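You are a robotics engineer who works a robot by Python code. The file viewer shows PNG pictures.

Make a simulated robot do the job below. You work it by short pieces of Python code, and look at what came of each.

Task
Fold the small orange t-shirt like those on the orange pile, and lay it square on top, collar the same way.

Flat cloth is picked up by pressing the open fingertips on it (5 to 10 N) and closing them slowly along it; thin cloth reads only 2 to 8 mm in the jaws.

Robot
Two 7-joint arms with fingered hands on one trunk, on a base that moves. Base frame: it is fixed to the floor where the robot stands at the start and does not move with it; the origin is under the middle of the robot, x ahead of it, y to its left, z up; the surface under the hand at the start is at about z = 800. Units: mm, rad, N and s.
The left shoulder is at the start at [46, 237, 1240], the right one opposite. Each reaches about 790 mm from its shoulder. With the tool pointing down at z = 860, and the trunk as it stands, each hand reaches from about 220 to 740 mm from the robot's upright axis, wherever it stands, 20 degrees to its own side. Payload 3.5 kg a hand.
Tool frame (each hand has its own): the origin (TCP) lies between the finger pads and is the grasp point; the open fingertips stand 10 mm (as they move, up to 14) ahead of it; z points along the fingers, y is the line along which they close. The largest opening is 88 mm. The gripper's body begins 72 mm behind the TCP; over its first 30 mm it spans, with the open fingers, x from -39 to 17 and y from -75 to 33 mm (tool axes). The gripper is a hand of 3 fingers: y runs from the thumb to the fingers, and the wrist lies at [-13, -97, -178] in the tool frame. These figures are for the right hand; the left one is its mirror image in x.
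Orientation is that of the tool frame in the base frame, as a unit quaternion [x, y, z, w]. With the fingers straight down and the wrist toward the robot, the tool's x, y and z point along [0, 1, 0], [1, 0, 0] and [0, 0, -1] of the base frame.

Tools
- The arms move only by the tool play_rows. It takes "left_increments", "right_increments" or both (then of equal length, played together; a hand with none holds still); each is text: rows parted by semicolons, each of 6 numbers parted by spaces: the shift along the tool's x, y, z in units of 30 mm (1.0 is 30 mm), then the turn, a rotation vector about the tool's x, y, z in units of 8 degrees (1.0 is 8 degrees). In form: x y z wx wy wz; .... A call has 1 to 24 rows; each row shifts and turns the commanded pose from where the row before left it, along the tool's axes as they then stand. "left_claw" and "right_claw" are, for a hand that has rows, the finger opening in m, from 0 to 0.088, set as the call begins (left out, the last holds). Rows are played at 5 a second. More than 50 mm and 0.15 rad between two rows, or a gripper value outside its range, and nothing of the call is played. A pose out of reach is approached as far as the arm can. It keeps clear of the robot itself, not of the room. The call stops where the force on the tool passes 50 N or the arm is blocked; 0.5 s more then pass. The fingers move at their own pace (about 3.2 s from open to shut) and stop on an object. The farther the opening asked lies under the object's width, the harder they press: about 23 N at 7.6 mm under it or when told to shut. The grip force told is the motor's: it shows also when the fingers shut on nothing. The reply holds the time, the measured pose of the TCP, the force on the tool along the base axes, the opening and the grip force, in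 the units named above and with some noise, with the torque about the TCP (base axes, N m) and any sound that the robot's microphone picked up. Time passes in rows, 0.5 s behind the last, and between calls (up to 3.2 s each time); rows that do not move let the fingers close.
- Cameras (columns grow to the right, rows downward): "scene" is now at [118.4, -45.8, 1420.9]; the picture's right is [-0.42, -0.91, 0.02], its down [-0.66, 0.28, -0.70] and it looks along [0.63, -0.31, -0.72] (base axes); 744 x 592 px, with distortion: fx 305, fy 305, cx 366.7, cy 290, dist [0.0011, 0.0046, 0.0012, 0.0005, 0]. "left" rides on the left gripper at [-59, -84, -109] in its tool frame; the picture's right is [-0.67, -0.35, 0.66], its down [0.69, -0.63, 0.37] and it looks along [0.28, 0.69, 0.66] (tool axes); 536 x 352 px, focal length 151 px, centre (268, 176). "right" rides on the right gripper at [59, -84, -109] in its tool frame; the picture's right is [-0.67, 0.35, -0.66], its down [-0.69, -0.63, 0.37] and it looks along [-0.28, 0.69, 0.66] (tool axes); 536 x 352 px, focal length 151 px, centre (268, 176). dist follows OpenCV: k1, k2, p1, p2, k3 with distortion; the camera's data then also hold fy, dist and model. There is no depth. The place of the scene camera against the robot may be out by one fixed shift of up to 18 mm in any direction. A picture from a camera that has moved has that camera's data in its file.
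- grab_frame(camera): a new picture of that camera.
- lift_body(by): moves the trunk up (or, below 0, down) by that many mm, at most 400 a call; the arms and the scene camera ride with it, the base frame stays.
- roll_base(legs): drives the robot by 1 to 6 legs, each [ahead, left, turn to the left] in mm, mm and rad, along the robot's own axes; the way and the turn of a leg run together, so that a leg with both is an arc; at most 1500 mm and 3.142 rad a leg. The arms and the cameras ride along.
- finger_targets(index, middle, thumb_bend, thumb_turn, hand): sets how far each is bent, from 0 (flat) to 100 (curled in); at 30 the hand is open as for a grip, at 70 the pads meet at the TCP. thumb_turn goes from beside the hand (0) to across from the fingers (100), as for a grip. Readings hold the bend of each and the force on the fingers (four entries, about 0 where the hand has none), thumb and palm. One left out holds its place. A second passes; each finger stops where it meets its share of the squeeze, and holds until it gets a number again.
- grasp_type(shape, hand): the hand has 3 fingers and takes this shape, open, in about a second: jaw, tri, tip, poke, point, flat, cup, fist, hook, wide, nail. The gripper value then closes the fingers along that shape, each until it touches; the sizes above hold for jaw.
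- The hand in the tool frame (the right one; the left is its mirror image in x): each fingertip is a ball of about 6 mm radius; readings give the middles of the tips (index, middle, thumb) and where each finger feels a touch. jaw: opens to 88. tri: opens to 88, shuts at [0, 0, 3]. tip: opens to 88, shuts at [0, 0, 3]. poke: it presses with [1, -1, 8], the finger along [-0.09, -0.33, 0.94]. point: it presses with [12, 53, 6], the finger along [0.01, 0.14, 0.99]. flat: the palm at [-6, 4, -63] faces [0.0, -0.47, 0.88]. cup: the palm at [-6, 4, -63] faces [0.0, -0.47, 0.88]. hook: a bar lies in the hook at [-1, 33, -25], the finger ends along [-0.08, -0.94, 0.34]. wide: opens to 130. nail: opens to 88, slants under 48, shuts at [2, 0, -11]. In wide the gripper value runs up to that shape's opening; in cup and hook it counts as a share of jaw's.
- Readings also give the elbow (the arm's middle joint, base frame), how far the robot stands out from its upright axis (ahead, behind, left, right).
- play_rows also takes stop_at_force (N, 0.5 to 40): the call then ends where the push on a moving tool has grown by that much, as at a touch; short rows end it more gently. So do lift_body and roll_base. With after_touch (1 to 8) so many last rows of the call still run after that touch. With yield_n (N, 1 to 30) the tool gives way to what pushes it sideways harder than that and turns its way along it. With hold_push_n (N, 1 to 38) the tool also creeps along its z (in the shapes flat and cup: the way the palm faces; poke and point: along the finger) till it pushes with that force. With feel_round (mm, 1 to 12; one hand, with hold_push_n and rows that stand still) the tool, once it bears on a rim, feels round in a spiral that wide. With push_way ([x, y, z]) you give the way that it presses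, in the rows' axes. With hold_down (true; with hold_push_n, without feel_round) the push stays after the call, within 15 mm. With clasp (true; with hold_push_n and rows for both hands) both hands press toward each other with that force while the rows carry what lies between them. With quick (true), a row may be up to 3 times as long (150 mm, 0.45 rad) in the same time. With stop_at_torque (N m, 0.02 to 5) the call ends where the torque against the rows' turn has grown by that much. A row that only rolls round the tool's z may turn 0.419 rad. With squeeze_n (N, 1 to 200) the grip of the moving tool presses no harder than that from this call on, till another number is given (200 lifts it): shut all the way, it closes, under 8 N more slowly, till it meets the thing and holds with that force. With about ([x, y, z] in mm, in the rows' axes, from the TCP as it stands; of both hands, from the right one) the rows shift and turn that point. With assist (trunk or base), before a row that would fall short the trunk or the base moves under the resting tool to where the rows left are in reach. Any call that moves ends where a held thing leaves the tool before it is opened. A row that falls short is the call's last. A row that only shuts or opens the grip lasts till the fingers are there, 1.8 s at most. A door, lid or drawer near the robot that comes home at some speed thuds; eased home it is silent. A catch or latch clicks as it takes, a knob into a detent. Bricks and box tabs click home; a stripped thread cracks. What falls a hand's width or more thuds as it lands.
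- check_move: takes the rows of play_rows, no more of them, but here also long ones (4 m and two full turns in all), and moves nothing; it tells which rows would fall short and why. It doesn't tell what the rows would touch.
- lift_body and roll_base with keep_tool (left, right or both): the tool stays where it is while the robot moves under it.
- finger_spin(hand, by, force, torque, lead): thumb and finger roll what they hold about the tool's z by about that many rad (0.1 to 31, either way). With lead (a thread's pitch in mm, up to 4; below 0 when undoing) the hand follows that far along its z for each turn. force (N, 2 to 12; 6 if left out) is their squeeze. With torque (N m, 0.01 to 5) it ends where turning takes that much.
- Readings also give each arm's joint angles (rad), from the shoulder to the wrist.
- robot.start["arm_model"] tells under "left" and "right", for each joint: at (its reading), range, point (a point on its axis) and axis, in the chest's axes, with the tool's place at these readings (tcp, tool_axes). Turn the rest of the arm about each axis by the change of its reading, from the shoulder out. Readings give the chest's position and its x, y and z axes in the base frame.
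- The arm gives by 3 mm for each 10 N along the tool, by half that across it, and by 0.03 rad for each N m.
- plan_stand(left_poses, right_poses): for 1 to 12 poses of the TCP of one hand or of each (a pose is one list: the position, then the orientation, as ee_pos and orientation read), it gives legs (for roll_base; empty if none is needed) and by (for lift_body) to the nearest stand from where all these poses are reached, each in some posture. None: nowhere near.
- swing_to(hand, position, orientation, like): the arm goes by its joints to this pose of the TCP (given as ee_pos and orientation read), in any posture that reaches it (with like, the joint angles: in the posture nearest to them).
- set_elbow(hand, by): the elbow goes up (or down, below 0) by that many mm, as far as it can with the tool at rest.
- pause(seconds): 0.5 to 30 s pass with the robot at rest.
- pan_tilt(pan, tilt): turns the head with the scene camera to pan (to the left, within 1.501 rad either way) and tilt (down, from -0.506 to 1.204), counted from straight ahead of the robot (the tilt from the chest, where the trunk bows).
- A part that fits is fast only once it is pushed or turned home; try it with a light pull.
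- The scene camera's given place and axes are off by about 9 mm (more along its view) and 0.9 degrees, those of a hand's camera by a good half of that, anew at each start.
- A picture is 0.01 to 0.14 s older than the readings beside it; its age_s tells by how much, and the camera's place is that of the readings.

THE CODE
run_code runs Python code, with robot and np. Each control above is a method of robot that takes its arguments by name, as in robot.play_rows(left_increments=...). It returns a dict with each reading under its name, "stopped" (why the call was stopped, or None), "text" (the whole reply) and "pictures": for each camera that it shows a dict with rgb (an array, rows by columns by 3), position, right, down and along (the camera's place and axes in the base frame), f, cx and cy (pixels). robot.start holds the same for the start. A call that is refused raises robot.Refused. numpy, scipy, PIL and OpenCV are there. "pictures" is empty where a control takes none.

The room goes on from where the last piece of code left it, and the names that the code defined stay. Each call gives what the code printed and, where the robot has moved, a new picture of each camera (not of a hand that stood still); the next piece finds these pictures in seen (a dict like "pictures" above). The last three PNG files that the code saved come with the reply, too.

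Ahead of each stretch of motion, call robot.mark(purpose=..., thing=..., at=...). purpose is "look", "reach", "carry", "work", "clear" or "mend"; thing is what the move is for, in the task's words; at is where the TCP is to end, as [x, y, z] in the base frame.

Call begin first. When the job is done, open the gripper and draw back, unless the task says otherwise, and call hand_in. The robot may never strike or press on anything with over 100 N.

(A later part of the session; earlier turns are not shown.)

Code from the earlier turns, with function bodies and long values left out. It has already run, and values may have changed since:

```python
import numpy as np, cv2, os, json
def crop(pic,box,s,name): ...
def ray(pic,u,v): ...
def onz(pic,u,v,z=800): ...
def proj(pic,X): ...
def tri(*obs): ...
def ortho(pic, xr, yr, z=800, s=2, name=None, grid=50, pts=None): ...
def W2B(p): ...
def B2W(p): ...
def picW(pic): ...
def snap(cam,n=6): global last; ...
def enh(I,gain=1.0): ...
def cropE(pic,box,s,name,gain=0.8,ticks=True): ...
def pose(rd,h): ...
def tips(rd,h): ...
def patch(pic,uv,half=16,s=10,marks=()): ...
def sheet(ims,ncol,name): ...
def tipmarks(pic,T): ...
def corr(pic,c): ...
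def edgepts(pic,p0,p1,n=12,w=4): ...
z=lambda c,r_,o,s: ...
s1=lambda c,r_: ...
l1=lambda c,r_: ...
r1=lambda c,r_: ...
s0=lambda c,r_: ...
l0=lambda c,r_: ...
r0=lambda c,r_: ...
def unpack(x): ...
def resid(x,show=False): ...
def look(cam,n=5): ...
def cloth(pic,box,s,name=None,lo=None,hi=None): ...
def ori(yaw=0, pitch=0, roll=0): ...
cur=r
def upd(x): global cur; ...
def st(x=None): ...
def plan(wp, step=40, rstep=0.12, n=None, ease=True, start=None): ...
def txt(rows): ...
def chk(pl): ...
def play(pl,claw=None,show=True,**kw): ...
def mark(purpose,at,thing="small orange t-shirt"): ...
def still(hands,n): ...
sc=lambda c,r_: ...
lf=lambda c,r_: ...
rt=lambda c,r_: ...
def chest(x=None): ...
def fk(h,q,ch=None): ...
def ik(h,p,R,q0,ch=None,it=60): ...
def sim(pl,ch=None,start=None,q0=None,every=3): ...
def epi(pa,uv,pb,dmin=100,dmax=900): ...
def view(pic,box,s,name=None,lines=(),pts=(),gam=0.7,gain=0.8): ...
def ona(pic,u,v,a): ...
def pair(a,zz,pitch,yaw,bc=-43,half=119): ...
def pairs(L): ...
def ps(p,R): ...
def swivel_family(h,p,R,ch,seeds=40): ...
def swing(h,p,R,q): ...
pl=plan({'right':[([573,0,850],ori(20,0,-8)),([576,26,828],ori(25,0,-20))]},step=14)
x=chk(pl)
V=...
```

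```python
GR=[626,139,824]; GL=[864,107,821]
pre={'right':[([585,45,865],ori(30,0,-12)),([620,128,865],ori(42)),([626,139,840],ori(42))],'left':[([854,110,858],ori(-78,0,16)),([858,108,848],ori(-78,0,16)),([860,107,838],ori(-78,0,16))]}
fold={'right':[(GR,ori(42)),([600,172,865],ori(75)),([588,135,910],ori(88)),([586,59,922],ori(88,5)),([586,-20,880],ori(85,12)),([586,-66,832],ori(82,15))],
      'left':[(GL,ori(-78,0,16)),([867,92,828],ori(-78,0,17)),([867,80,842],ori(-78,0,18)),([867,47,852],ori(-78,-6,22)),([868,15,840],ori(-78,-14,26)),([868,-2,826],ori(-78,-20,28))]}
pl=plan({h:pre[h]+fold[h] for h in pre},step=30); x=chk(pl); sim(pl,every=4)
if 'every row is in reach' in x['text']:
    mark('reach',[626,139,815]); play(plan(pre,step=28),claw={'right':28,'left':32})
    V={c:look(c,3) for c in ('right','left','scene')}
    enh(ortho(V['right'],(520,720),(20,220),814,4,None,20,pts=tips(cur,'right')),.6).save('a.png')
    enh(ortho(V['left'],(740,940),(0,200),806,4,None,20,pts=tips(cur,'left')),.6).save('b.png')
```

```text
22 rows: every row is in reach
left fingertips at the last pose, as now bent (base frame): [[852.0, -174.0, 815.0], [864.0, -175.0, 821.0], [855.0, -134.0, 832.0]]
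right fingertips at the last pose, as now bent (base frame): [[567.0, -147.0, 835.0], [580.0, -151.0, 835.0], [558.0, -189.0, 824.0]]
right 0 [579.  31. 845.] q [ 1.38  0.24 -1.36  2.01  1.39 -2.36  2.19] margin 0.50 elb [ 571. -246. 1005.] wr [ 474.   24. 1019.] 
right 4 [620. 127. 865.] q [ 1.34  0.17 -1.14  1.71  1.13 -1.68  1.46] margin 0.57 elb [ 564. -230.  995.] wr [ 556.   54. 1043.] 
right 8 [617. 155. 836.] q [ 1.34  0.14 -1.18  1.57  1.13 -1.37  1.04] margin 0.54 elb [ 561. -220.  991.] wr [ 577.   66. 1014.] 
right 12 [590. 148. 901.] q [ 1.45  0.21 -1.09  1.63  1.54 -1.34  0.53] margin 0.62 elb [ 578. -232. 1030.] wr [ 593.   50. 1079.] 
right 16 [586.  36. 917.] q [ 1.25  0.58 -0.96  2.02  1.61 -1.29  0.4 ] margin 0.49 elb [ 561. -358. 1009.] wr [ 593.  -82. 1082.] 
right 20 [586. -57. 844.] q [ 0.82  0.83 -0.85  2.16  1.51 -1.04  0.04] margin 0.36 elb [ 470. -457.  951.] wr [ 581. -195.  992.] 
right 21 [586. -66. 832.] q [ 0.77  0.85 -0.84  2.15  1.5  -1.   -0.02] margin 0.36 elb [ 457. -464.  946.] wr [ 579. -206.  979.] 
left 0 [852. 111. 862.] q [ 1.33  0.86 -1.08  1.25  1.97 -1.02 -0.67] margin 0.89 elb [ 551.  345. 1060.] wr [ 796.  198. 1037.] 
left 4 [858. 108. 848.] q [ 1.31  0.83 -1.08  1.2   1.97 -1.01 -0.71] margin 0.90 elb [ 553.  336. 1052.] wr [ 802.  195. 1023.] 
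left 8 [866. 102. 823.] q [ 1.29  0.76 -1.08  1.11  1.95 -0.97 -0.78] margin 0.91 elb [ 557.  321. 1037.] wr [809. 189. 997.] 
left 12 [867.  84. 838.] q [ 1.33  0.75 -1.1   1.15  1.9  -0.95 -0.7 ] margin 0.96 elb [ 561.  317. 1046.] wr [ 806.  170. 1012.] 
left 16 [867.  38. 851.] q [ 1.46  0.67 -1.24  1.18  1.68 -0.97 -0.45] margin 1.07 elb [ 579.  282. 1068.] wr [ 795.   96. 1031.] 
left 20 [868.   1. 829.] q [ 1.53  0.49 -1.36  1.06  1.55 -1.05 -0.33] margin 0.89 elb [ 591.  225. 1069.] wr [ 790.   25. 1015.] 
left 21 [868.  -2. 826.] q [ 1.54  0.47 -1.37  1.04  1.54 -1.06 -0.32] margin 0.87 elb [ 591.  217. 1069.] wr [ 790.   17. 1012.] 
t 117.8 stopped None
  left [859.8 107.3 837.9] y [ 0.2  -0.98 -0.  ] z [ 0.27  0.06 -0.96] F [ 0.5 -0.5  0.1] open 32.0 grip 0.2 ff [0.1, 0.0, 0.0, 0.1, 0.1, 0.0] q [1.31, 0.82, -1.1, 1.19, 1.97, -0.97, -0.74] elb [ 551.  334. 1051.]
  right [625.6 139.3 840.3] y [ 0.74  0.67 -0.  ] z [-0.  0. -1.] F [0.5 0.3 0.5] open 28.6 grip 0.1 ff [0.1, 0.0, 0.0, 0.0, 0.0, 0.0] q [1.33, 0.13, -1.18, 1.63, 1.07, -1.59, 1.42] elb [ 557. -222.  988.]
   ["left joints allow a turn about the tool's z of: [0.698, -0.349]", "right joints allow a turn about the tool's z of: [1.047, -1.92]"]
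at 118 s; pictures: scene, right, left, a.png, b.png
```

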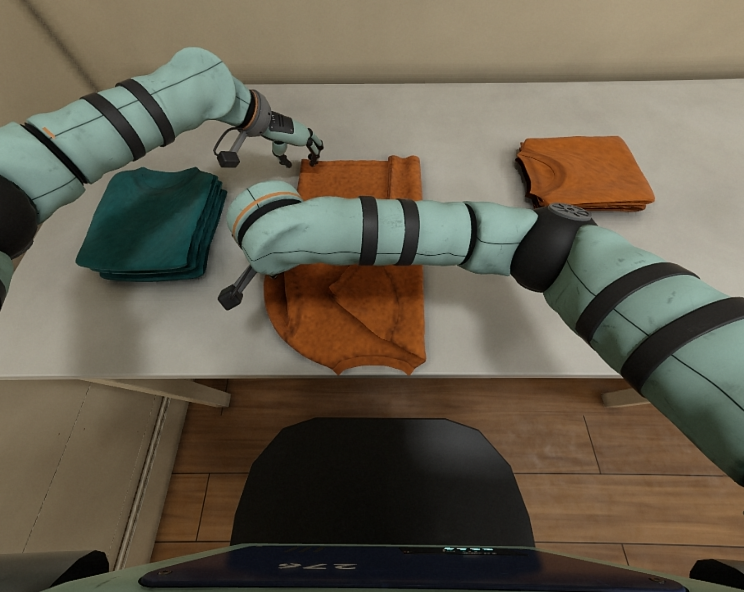

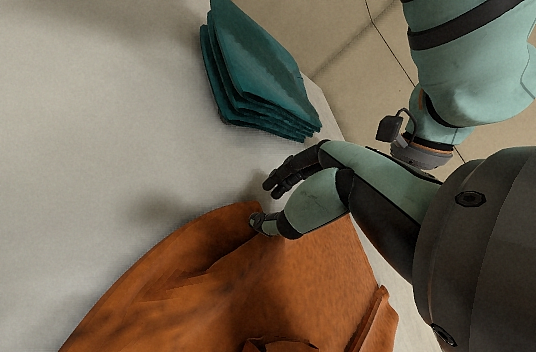

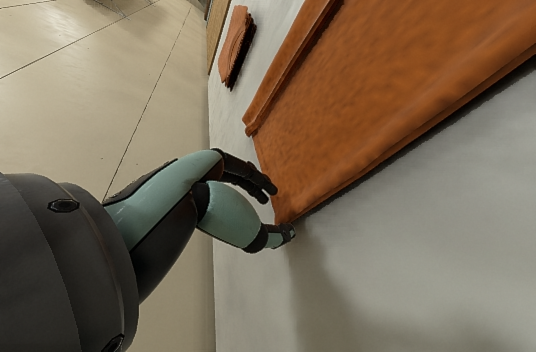

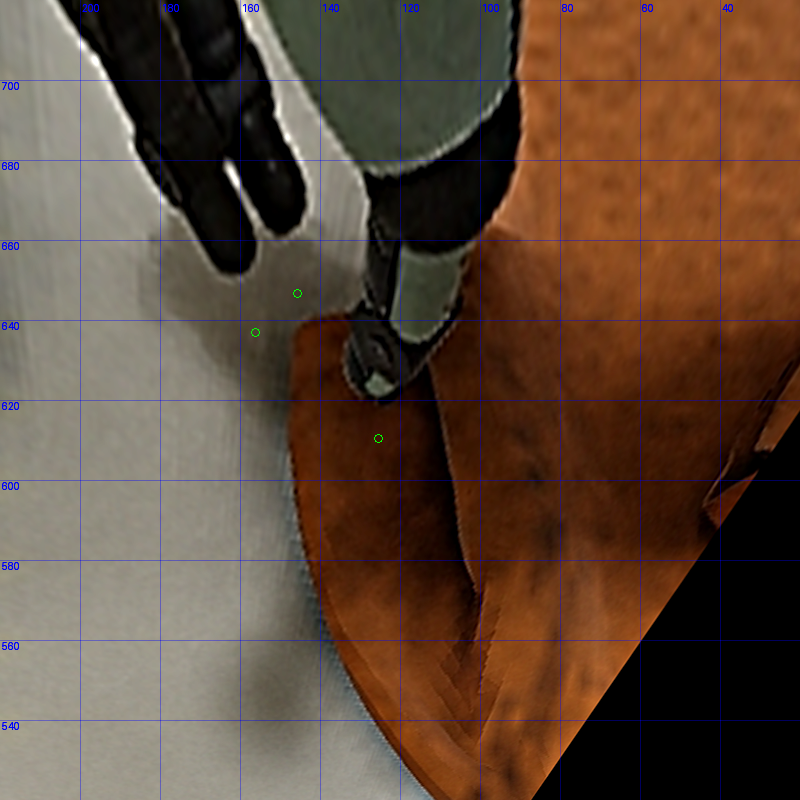

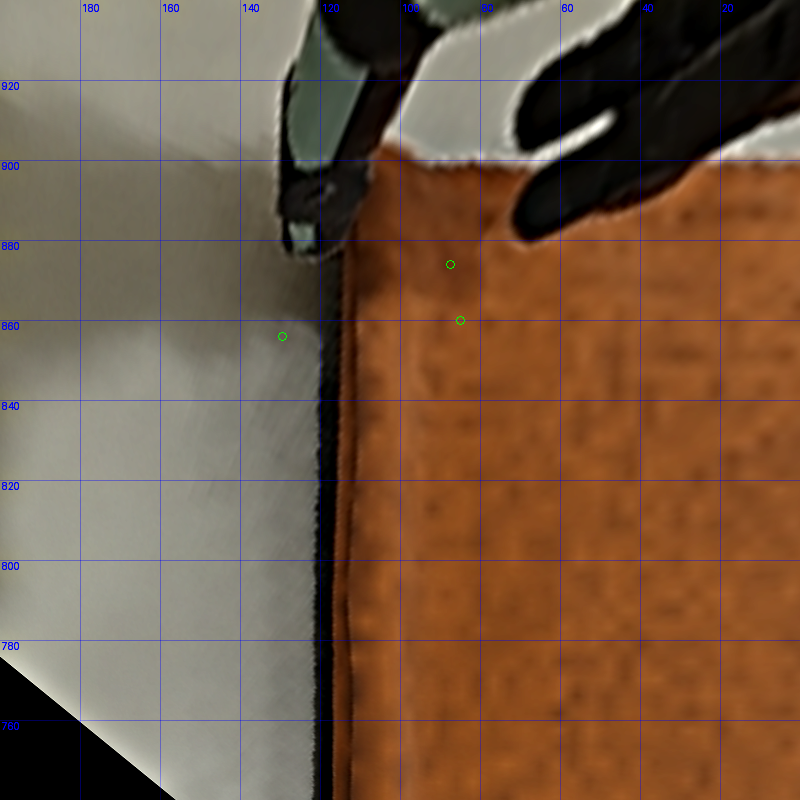

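```python
play(plan({'right':[([626,141,815],None)],'left':[([865,108,815],None)]},step=10),show=False)
play(still(['left','right'],8),hold_push_n=6)
rl=np.zeros((9,6)); rr=np.zeros((9,6)); rl[:6,1]=2.1/30
play({'left':rl,'right':rr},claw={'left':0,'right':0},hold_push_n=6)
V={c:look(c,2) for c in ('left','right','scene')}
sheet([view(V['left'],(200,130,340,270),5,gam=.7),view(V['right'],(176,130,336,290),4.4,gam=.7)],2,'a.png')
enh(ortho(V['scene'],(430,960),(-240,200),808,2,None,50),.6).save('c.png')
```

```text
t 120.9 stopped None
  left [866.6 108.  811.3] y [ 0.2  -0.98  0.01] z [ 0.28  0.05 -0.96] F [-1.5 -2.   5.4] open 32.6 grip 0.1 ff [0.0, 0.0, 0.0, 0.1, 0.0, 0.0] q [1.27, 0.76, -1.08, 1.08, 1.98, -0.96, -0.83] elb [ 552.  320. 1034.]
  right [625.5 141.2 812.1] y [ 0.74  0.67 -0.  ] z [-0. -0. -1.] F [ 2.1 -0.8  5.3] open 28.2 grip 0.0 ff [0.0, 0.0, 0.0, 0.0, 0.0, 0.1] q [1.29, 0.11, -1.21, 1.57, 1.0, -1.52, 1.38] elb [ 550. -220.  975.]
   ["left joints allow a turn about the tool's z of: [0.524, -0.349]", "right joints allow a turn about the tool's z of: [0.873, -1.745]"]
t 123.2 stopped None
  left [869.8  94.3 811.9] y [ 0.21 -0.98  0.  ] z [ 0.28  0.05 -0.96] F [-0.4 -1.8  6.6] open 0.0 grip 22.5 ff [0.0, 0.0, 0.1, 0.0, 0.1, 0.0] q [1.29, 0.72, -1.09, 1.06, 1.96, -0.96, -0.82] elb [ 557.  310. 1034.]
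  right [624.9 141.1 812.5] y [ 0.74  0.67 -0.  ] z [-0.  0. -1.] F [ 0.5 -0.2  6. ] open 0.0 grip 22.4 ff [0.1, 0.0, 0.1, 0.0, 0.0, 0.1] q [1.29, 0.11, -1.21, 1.58, 1.0, -1.52, 1.39] elb [ 550. -220.  975.]
   ["left joints allow a turn about the tool's z of: [0.524, -0.349]", "right joints allow a turn about the tool's z of: [0.873, -1.745]"]
at 123 s; pictures: scene, right, left, a.png, c.png
```

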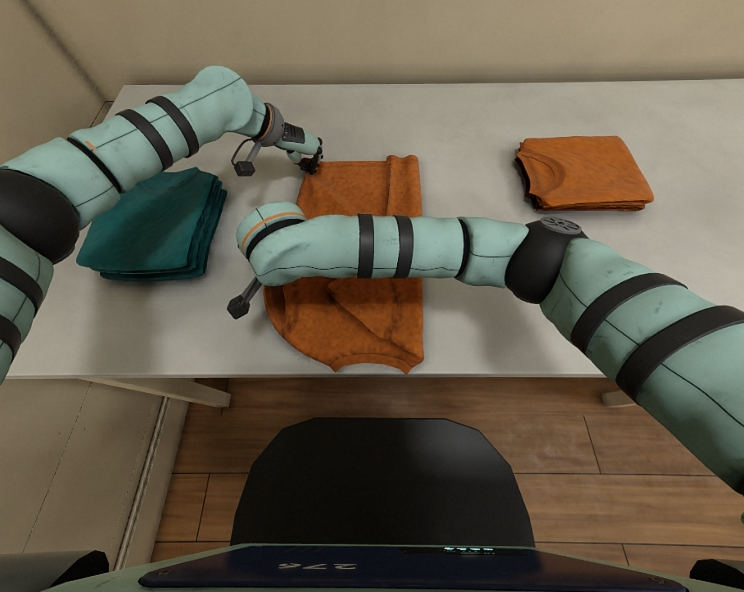

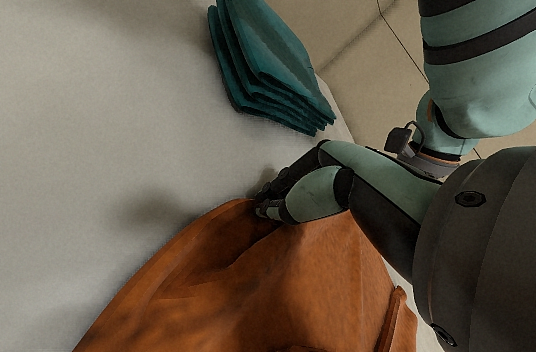

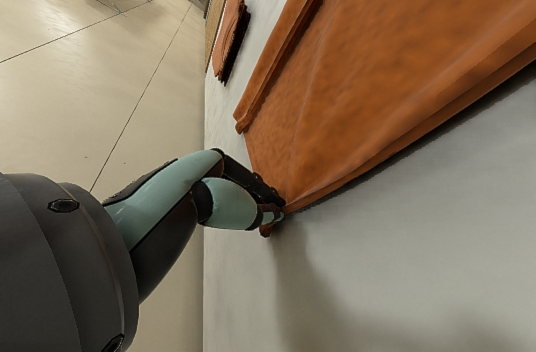

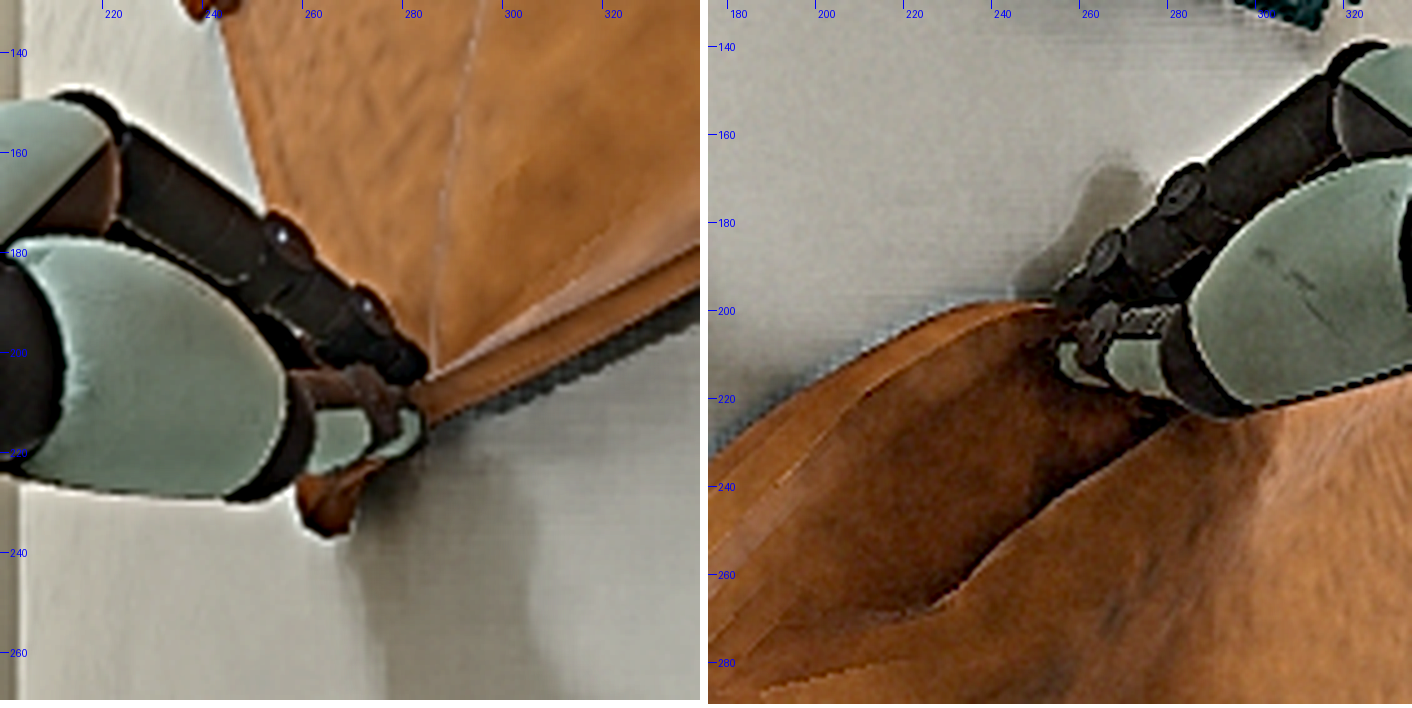

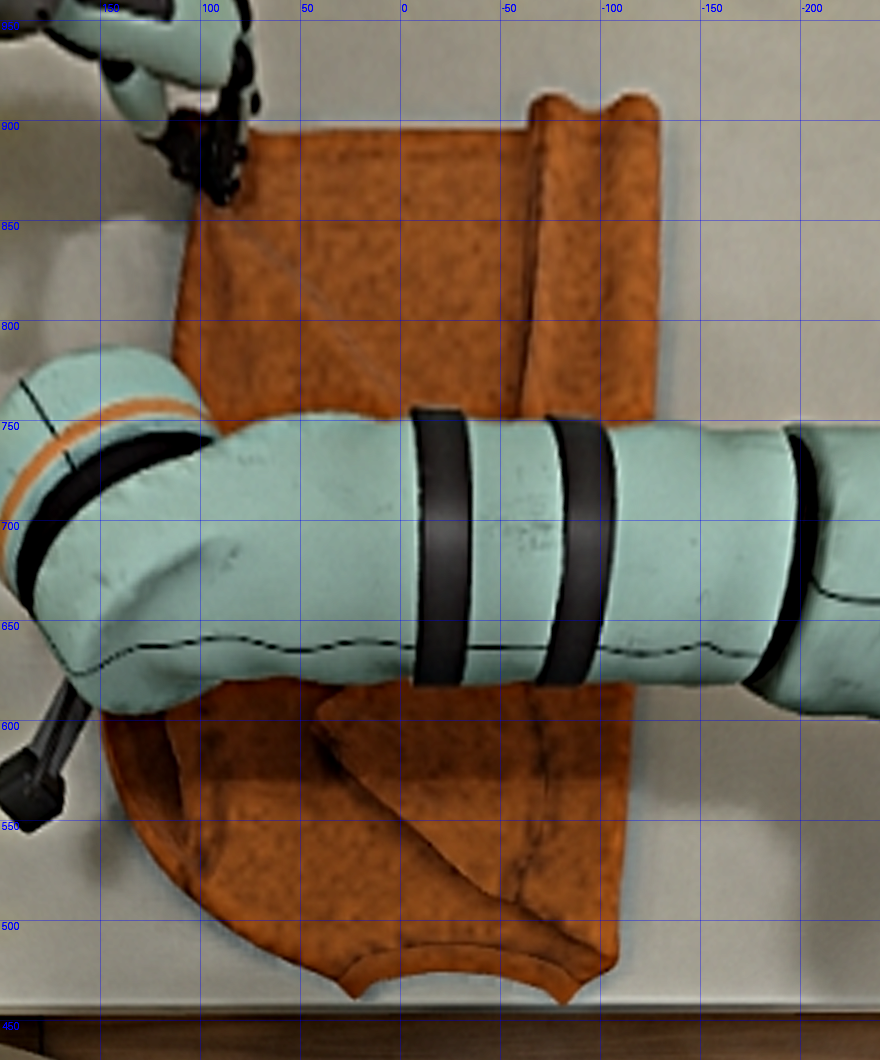

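```python
wp={'right':[([612,166,840],ori(62)),([600,165,875],ori(78)),([596,110,918],ori(88))],
    'left':[([869,93,822],ori(-78,0,16)),([868,86,836],ori(-78,0,17)),([868,66,849],ori(-78,-3,20))]}
pl=plan(wp,step=22); x=chk(pl)
if 'every row is in reach' in x['text']:
    mark('work',[596,-66,832]); play(pl)
    V={c:look(c,2) for c in ('left','right','scene')}
    enh(ortho(V['scene'],(430,960),(-240,200),808,2,None,50),.6).save('c.png')
```

```text
10 rows: every row is in reach
left fingertips at the last pose, as now bent (base frame): [[862.0, -90.0, 840.0], [877.0, -87.0, 846.0], [868.0, -83.0, 844.0]]
right fingertips at the last pose, as now bent (base frame): [[601.0, 4.0, 913.0], [616.0, 1.0, 912.0], [605.0, -7.0, 913.0]]
t 126.0 stopped None
  left [867.9  66.5 846.2] y [ 0.21 -0.98 -0.05] z [ 0.32  0.12 -0.94] F [ 0.2 -1.5  1. ] open 0.0 grip 23.2 ff [0.0, 0.0, 0.1, 0.0, 0.1, 0.1] q [1.38, 0.74, -1.16, 1.19, 1.81, -0.95, -0.59] elb [ 566.  306. 1059.]
  right [596.7 109.7 916.2] y [0.04 1.   0.  ] z [ 0.  0. -1.] F [0.4 0.2 0.2] open 0.0 grip 23.2 ff [0.1, 0.0, 0.1, 0.1, 0.0, 0.1] q [1.44, 0.33, -1.06, 1.74, 1.64, -1.36, 0.46] elb [ 581. -270. 1039.]
   ["left joints allow a turn about the tool's z of: [0.698, -1.571]", "right joints allow a turn about the tool's z of: [1.745, -1.745]"]
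at 126 s; pictures: scene, right, left, c.png
```

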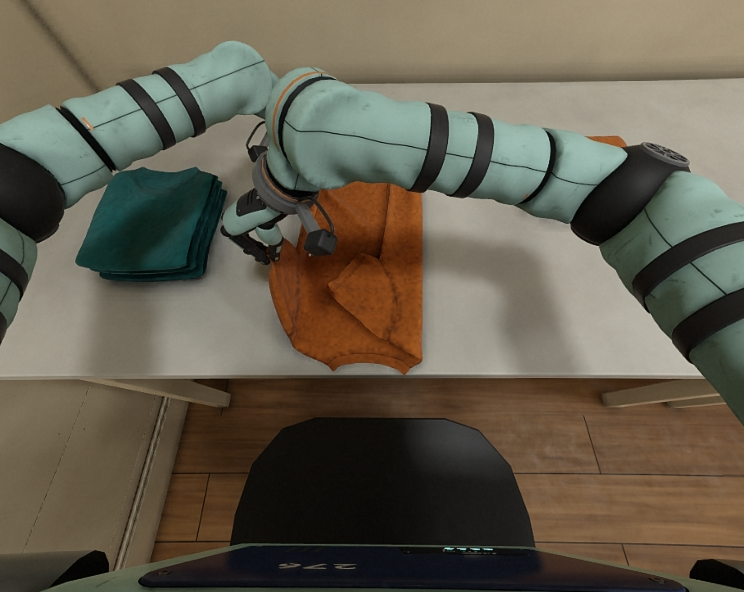

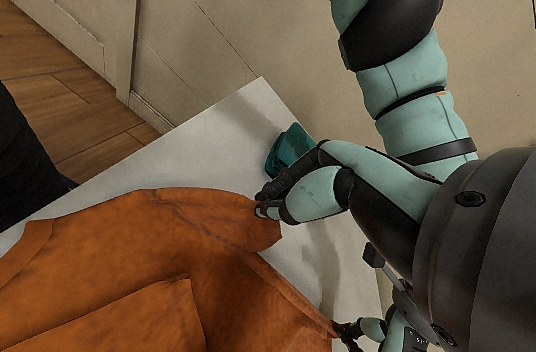

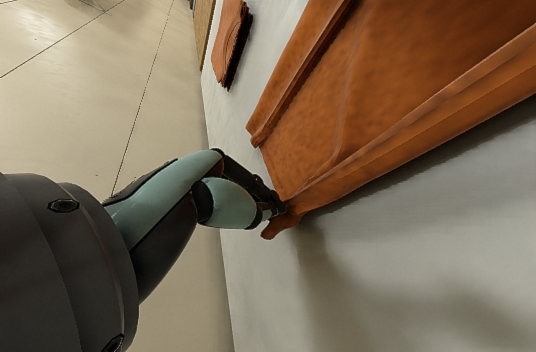

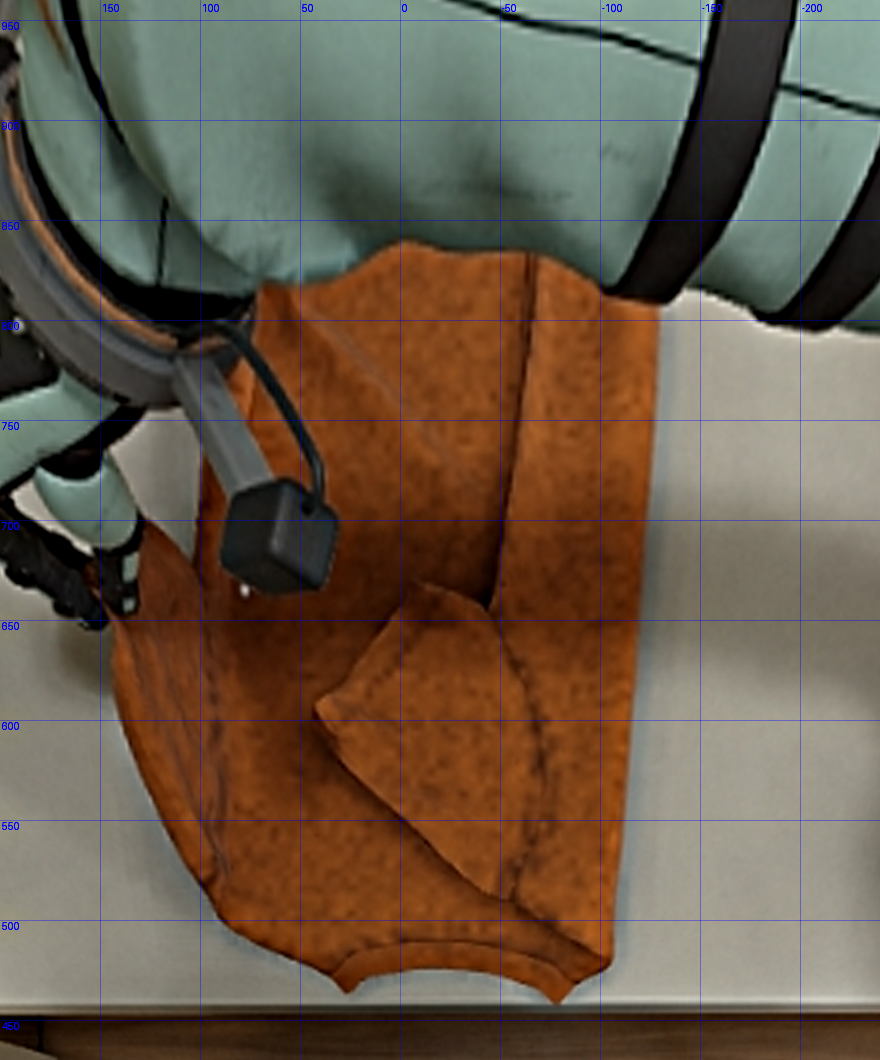

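```python
wp={'right':[([594,50,920],ori(88,5)),([591,-15,880],ori(86,12)),([590,-52,836],ori(84,15))],
    'left':[([868,44,851],ori(-78,-8,23)),([867,18,841],ori(-78,-14,26)),([867,3,826],ori(-78,-20,28))]}
pl=plan(wp,step=20); x=chk(pl)
if 'every row is in reach' in x['text']:
    play(pl)
    V={c:look(c,3) for c in ('left','right','scene')}
    enh(ortho(V['scene'],(430,960),(-240,200),808,2,None,50),.6).save('a.png')
    enh(ortho(V['left'],(650,960),(-200,140),808,3,None,50),.6).save('b.png')
```

```text
11 rows: every row is in reach
left fingertips at the last pose, as now bent (base frame): [[851.0, -147.0, 823.0], [866.0, -151.0, 825.0], [856.0, -150.0, 825.0]]
right fingertips at the last pose, as now bent (base frame): [[567.0, -153.0, 834.0], [581.0, -157.0, 833.0], [571.0, -163.0, 832.0]]
t 129.3 stopped None
  left [866.8   3.9 825.8] y [ 0.19 -0.92 -0.34] z [ 0.4   0.39 -0.83] F [-0.9 -2.6 -0.4] open 0.0 grip 23.0 ff [0.1, 0.0, 0.1, 0.1, 0.0, 0.0] q [1.52, 0.5, -1.35, 1.09, 1.52, -1.08, -0.31] elb [ 588.  227. 1069.]
  right [590.5 -52.7 836.3] y [0.09 0.96 0.26] z [ 0.03  0.26 -0.97] F [1.3 0.3 1.6] open 0.0 grip 22.4 ff [0.0, 0.0, 0.0, 0.0, 0.0, 0.0] q [0.83, 0.81, -0.86, 2.12, 1.53, -1.03, -0.02] elb [ 471. -453.  947.]
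   ["left joints allow a turn about the tool's z of: [0.524, -2.443]", "right joints allow a turn about the tool's z of: [1.92, -4.189]"]
at 130 s; pictures: scene, right, left, a.png, b.png
```

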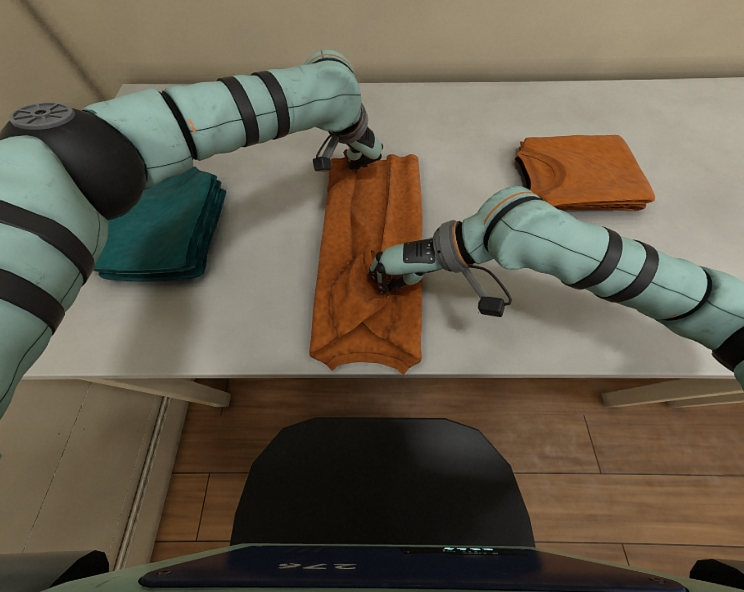

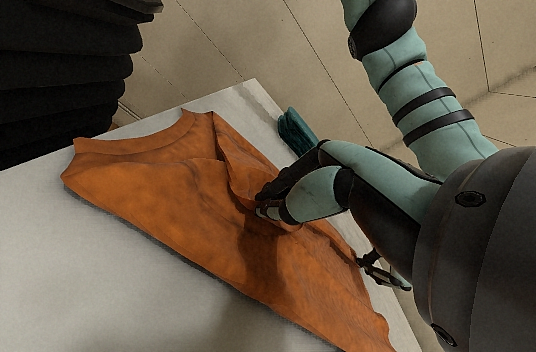

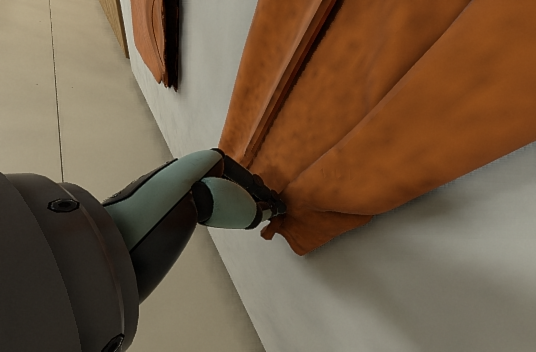

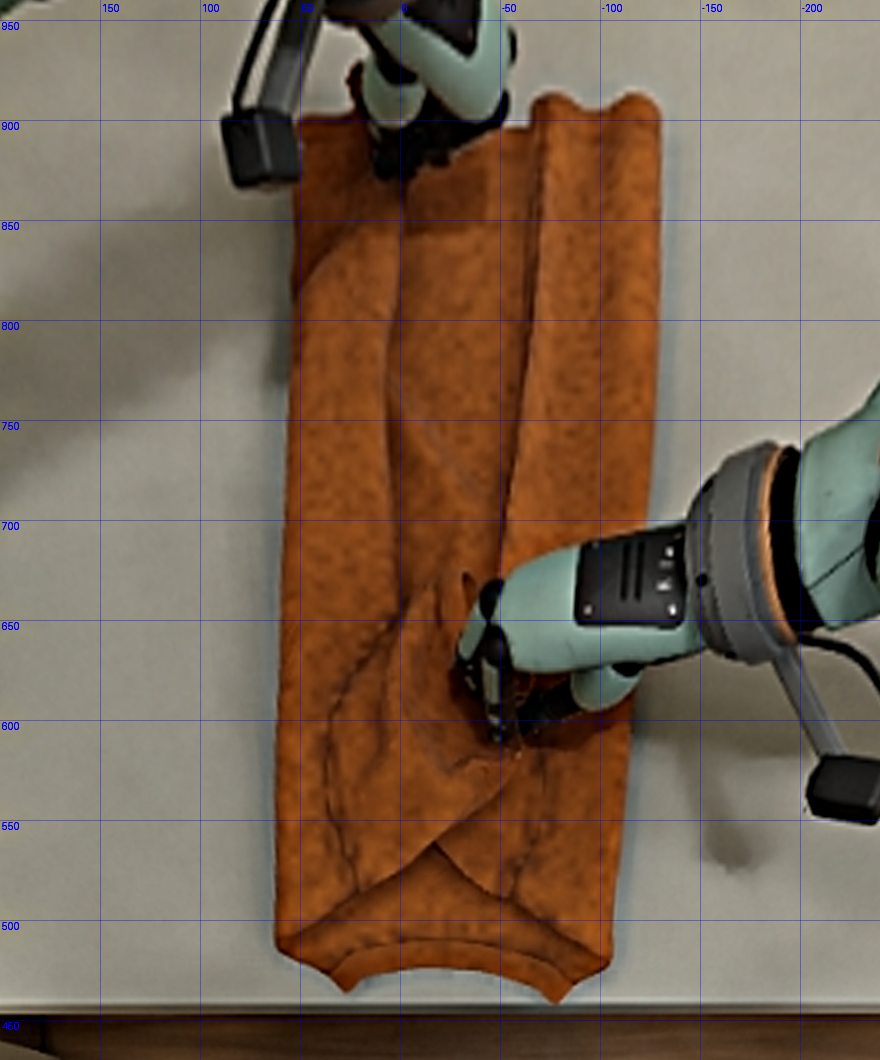

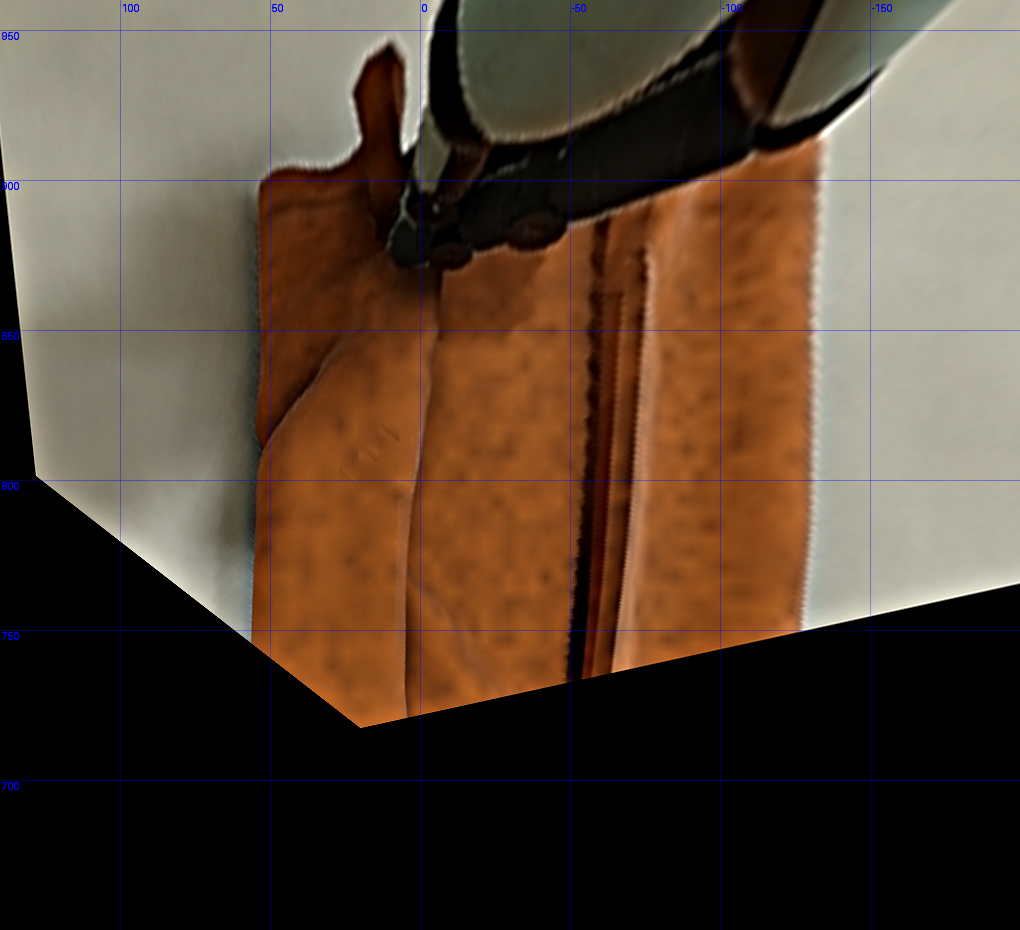

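```python
wp={'right':[([590,-60,832],None)],'left':[([866,-14,825],None)]}
play(plan(wp,step=7),show=False)
V={c:look(c,2) for c in ('left','scene')}
a=enh(ortho(V['scene'],(430,960),(-180,120),808,2,None,50),.6)
play(still(['left','right'],1),claw={'left':30,'right':30})
V={c:look(c,3) for c in ('left','right','scene')}
sheet([a,enh(ortho(V['scene'],(430,960),(-180,120),808,2,None,50),.6)],2,'a.png')
sheet([view(V['left'],(200,110,380,270),4,gam=.7),view(V['right'],(176,110,336,270),4,gam=.7)],2,'b.png')
```

```text
t 131.9 stopped None
  left [866.4 -14.1 825. ] y [ 0.19 -0.92 -0.34] z [ 0.4   0.39 -0.83] F [ 1.  -2.2 -0.8] open 31.6 grip 0.1 ff [0.0, 0.0, 0.0, 0.1, 0.0, 0.0] q [1.55, 0.46, -1.38, 1.05, 1.54, -1.06, -0.3] elb [ 590.  210. 1072.]
  right [590.  -59.8 832.2] y [0.09 0.96 0.26] z [ 0.03  0.26 -0.97] F [0.4 0.2 1. ] open 30.9 grip 0.1 ff [0.1, 0.0, 0.0, 0.1, 0.1, 0.0] q [0.81, 0.83, -0.85, 2.12, 1.54, -1.02, -0.05] elb [ 465. -458.  946.]
   ["left joints allow a turn about the tool's z of: [0.524, -2.269]", "right joints allow a turn about the tool's z of: [1.92, -4.189]"]
at 132 s; pictures: scene, right, left, a.png, b.png
```

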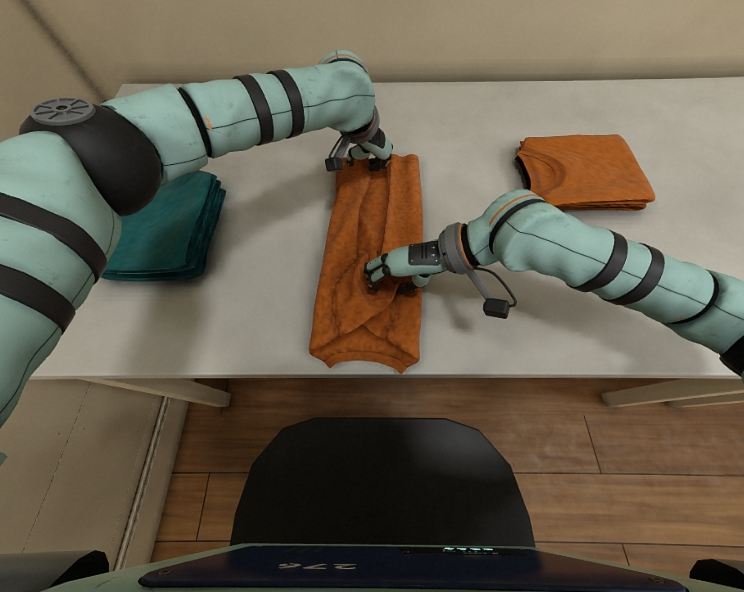

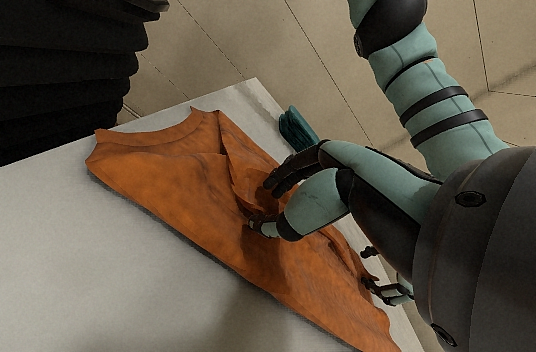

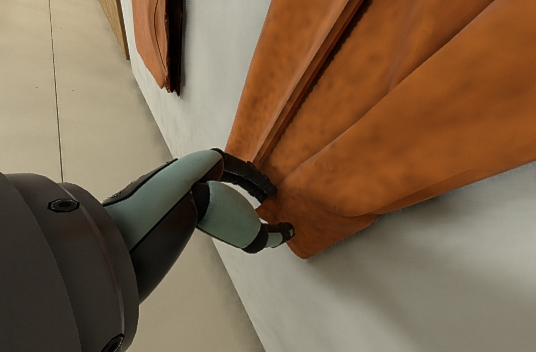

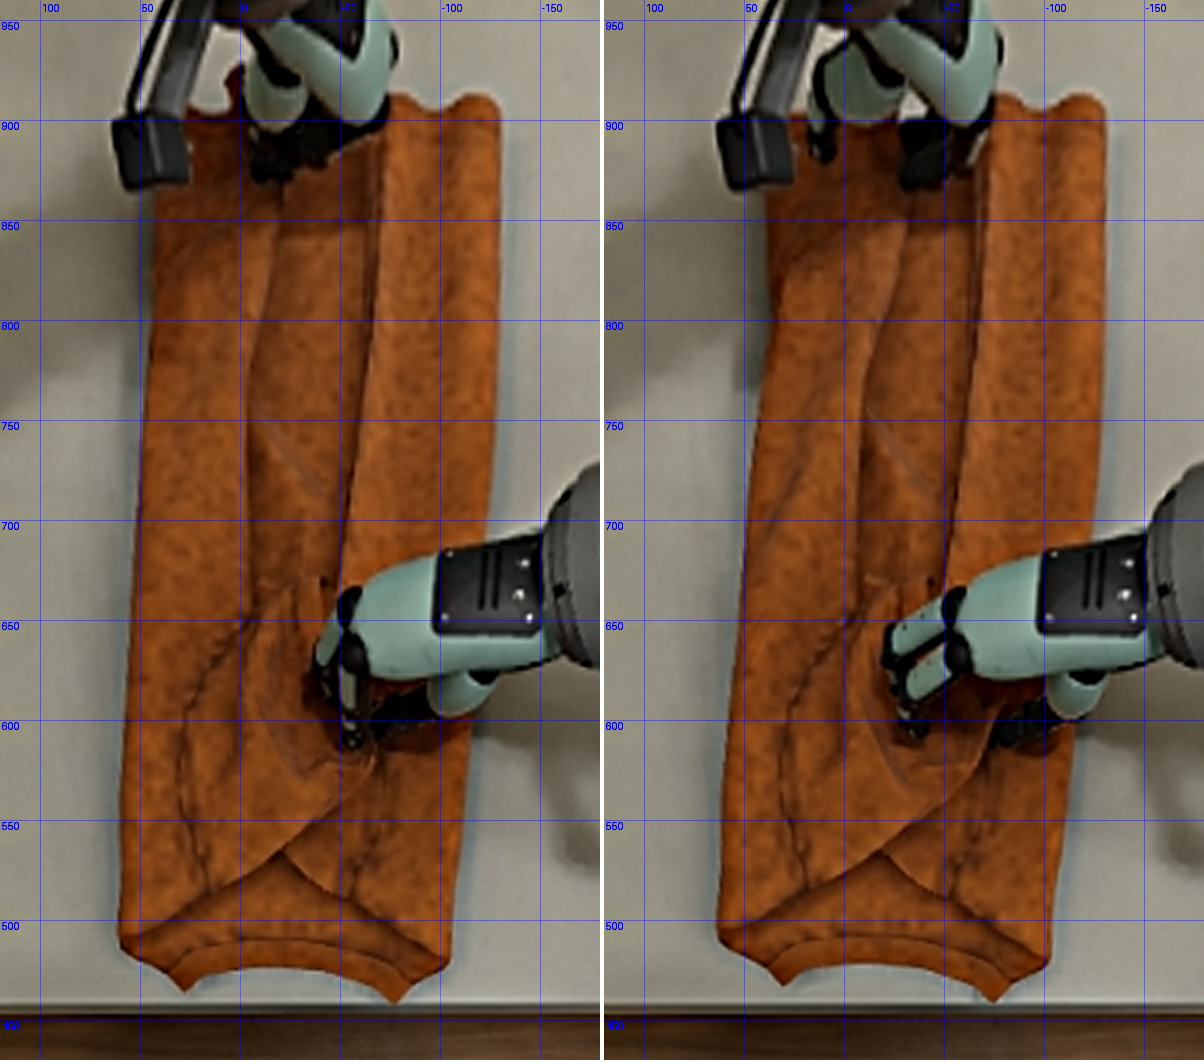

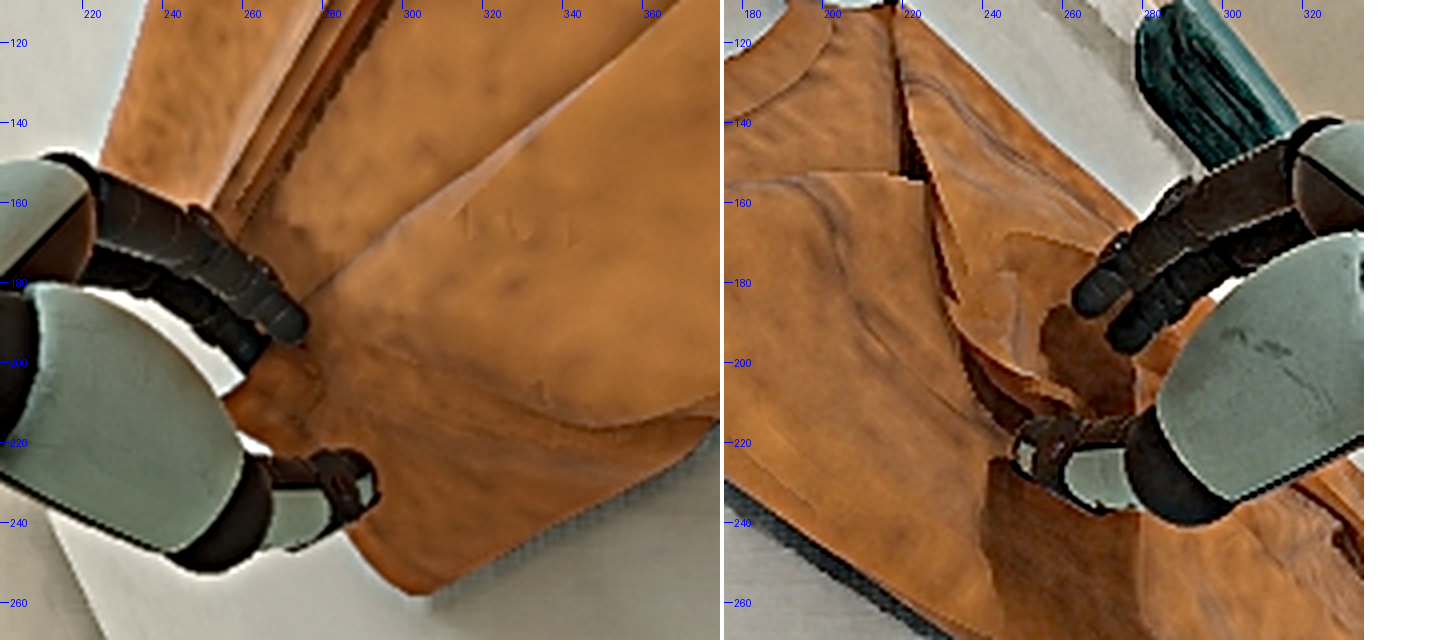

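```python
wp={'left':[([858,-16,850],None),([790,40,900],ori(-62,-8,14)),([640,125,890],ori(-45,0,0))],
    'right':[([590,-66,855],None),([588,-110,885],ori(68,8)),([590,-165,890],ori(45,0,0))]}
pl=plan(wp,step=32); x=chk(pl); sim(pl,every=5)
if 'every row is in reach' in x['text']:
    mark('clear',[640,125,890]); play(pl)
    V={c:look(c,4) for c in ('left','right','scene')}
    enh(ortho(V['scene'],(430,960),(-200,140),810,2.2,None,50),.8).save('a.png')
    view(V['left'],(230,20,536,260),4,'b.png'); view(V['right'],(0,20,306,260),4,'c.png')
```

```text
12 rows: every row is in reach
left fingertips at the last pose, as now bent (base frame): [[659.0, -11.0, 887.0], [671.0, -3.0, 887.0], [639.0, 27.0, 888.0]]
right fingertips at the last pose, as now bent (base frame): [[566.0, -251.0, 887.0], [574.0, -263.0, 887.0], [533.0, -280.0, 888.0]]
left 0 [862. -16. 840.] q [ 1.57  0.47 -1.38  1.08  1.55 -1.09 -0.27] margin 0.87 elb [ 593.  213. 1078.] wr [ 784.    4. 1027.] 
left 5 [783.  45. 900.] q [ 1.55  0.9  -1.32  1.65  1.63 -1.11  0.32] margin 0.86 elb [ 563.  333. 1118.] wr [ 722.   96. 1087.] 
left 10 [655. 117. 892.] q [ 1.34  1.36 -1.27  2.25  1.4  -0.94  0.79] margin 0.27 elb [ 467.  442. 1130.] wr [ 596.  192. 1071.] 
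left 11 [640. 125. 890.] q [ 1.31  1.42 -1.26  2.3   1.36 -0.91  0.83] margin 0.21 elb [ 453.  452. 1132.] wr [ 580.  202. 1068.] 
right 0 [590. -63. 847.] q [ 0.83  0.85 -0.84  2.14  1.58 -1.03 -0.04] margin 0.38 elb [ 471. -462.  955.] wr [ 589. -203.  994.] 
right 5 [ 588. -114.  886.] q [ 0.88  1.03 -0.78  2.36  1.42 -1.19  0.55] margin 0.15 elb [ 465. -497. 1000.] wr [ 553. -228. 1049.] 
right 10 [ 590. -161.  890.] q [ 0.9   1.14 -0.78  2.46  1.37 -1.4   1.02] margin 0.05 elb [ 455. -516. 1027.] wr [ 532. -242. 1067.] 
right 11 [ 590. -165.  890.] q [ 0.9   1.15 -0.78  2.46  1.37 -1.42  1.07] margin 0.05 elb [ 455. -517. 1030.] wr [ 531. -243. 1068.] 
t 134.8 stopped None
  left [638.7 124.9 889.6] y [ 0.71 -0.7  -0.  ] z [-0. -0. -1.] F [0.1 0.8 1.2] open 32.0 grip 0.1 ff [0.0, 0.1, 0.0, 0.0, 0.0, 0.0] q [1.3, 1.42, -1.26, 2.32, 1.36, -0.92, 0.85] elb [ 449.  452. 1134.]
  right [ 590.4 -164.2  890.4] y [ 0.71  0.71 -0.01] z [-0.01 -0.   -1.  ] F [1.8 0.7 1.1] open 31.3 grip 0.1 ff [0.0, 0.0, 0.1, 0.0, 0.0, 0.0] q [0.92, 1.15, -0.78, 2.46, 1.38, -1.43, 1.08] elb [ 456. -516. 1031.]
   ["left joints allow a turn about the tool's z of: [2.094, -1.396]", "right joints allow a turn about the tool's z of: [0.175, -5.061]"]
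at 135 s; pictures: scene, right, left, a.png, b.png, c.png
```

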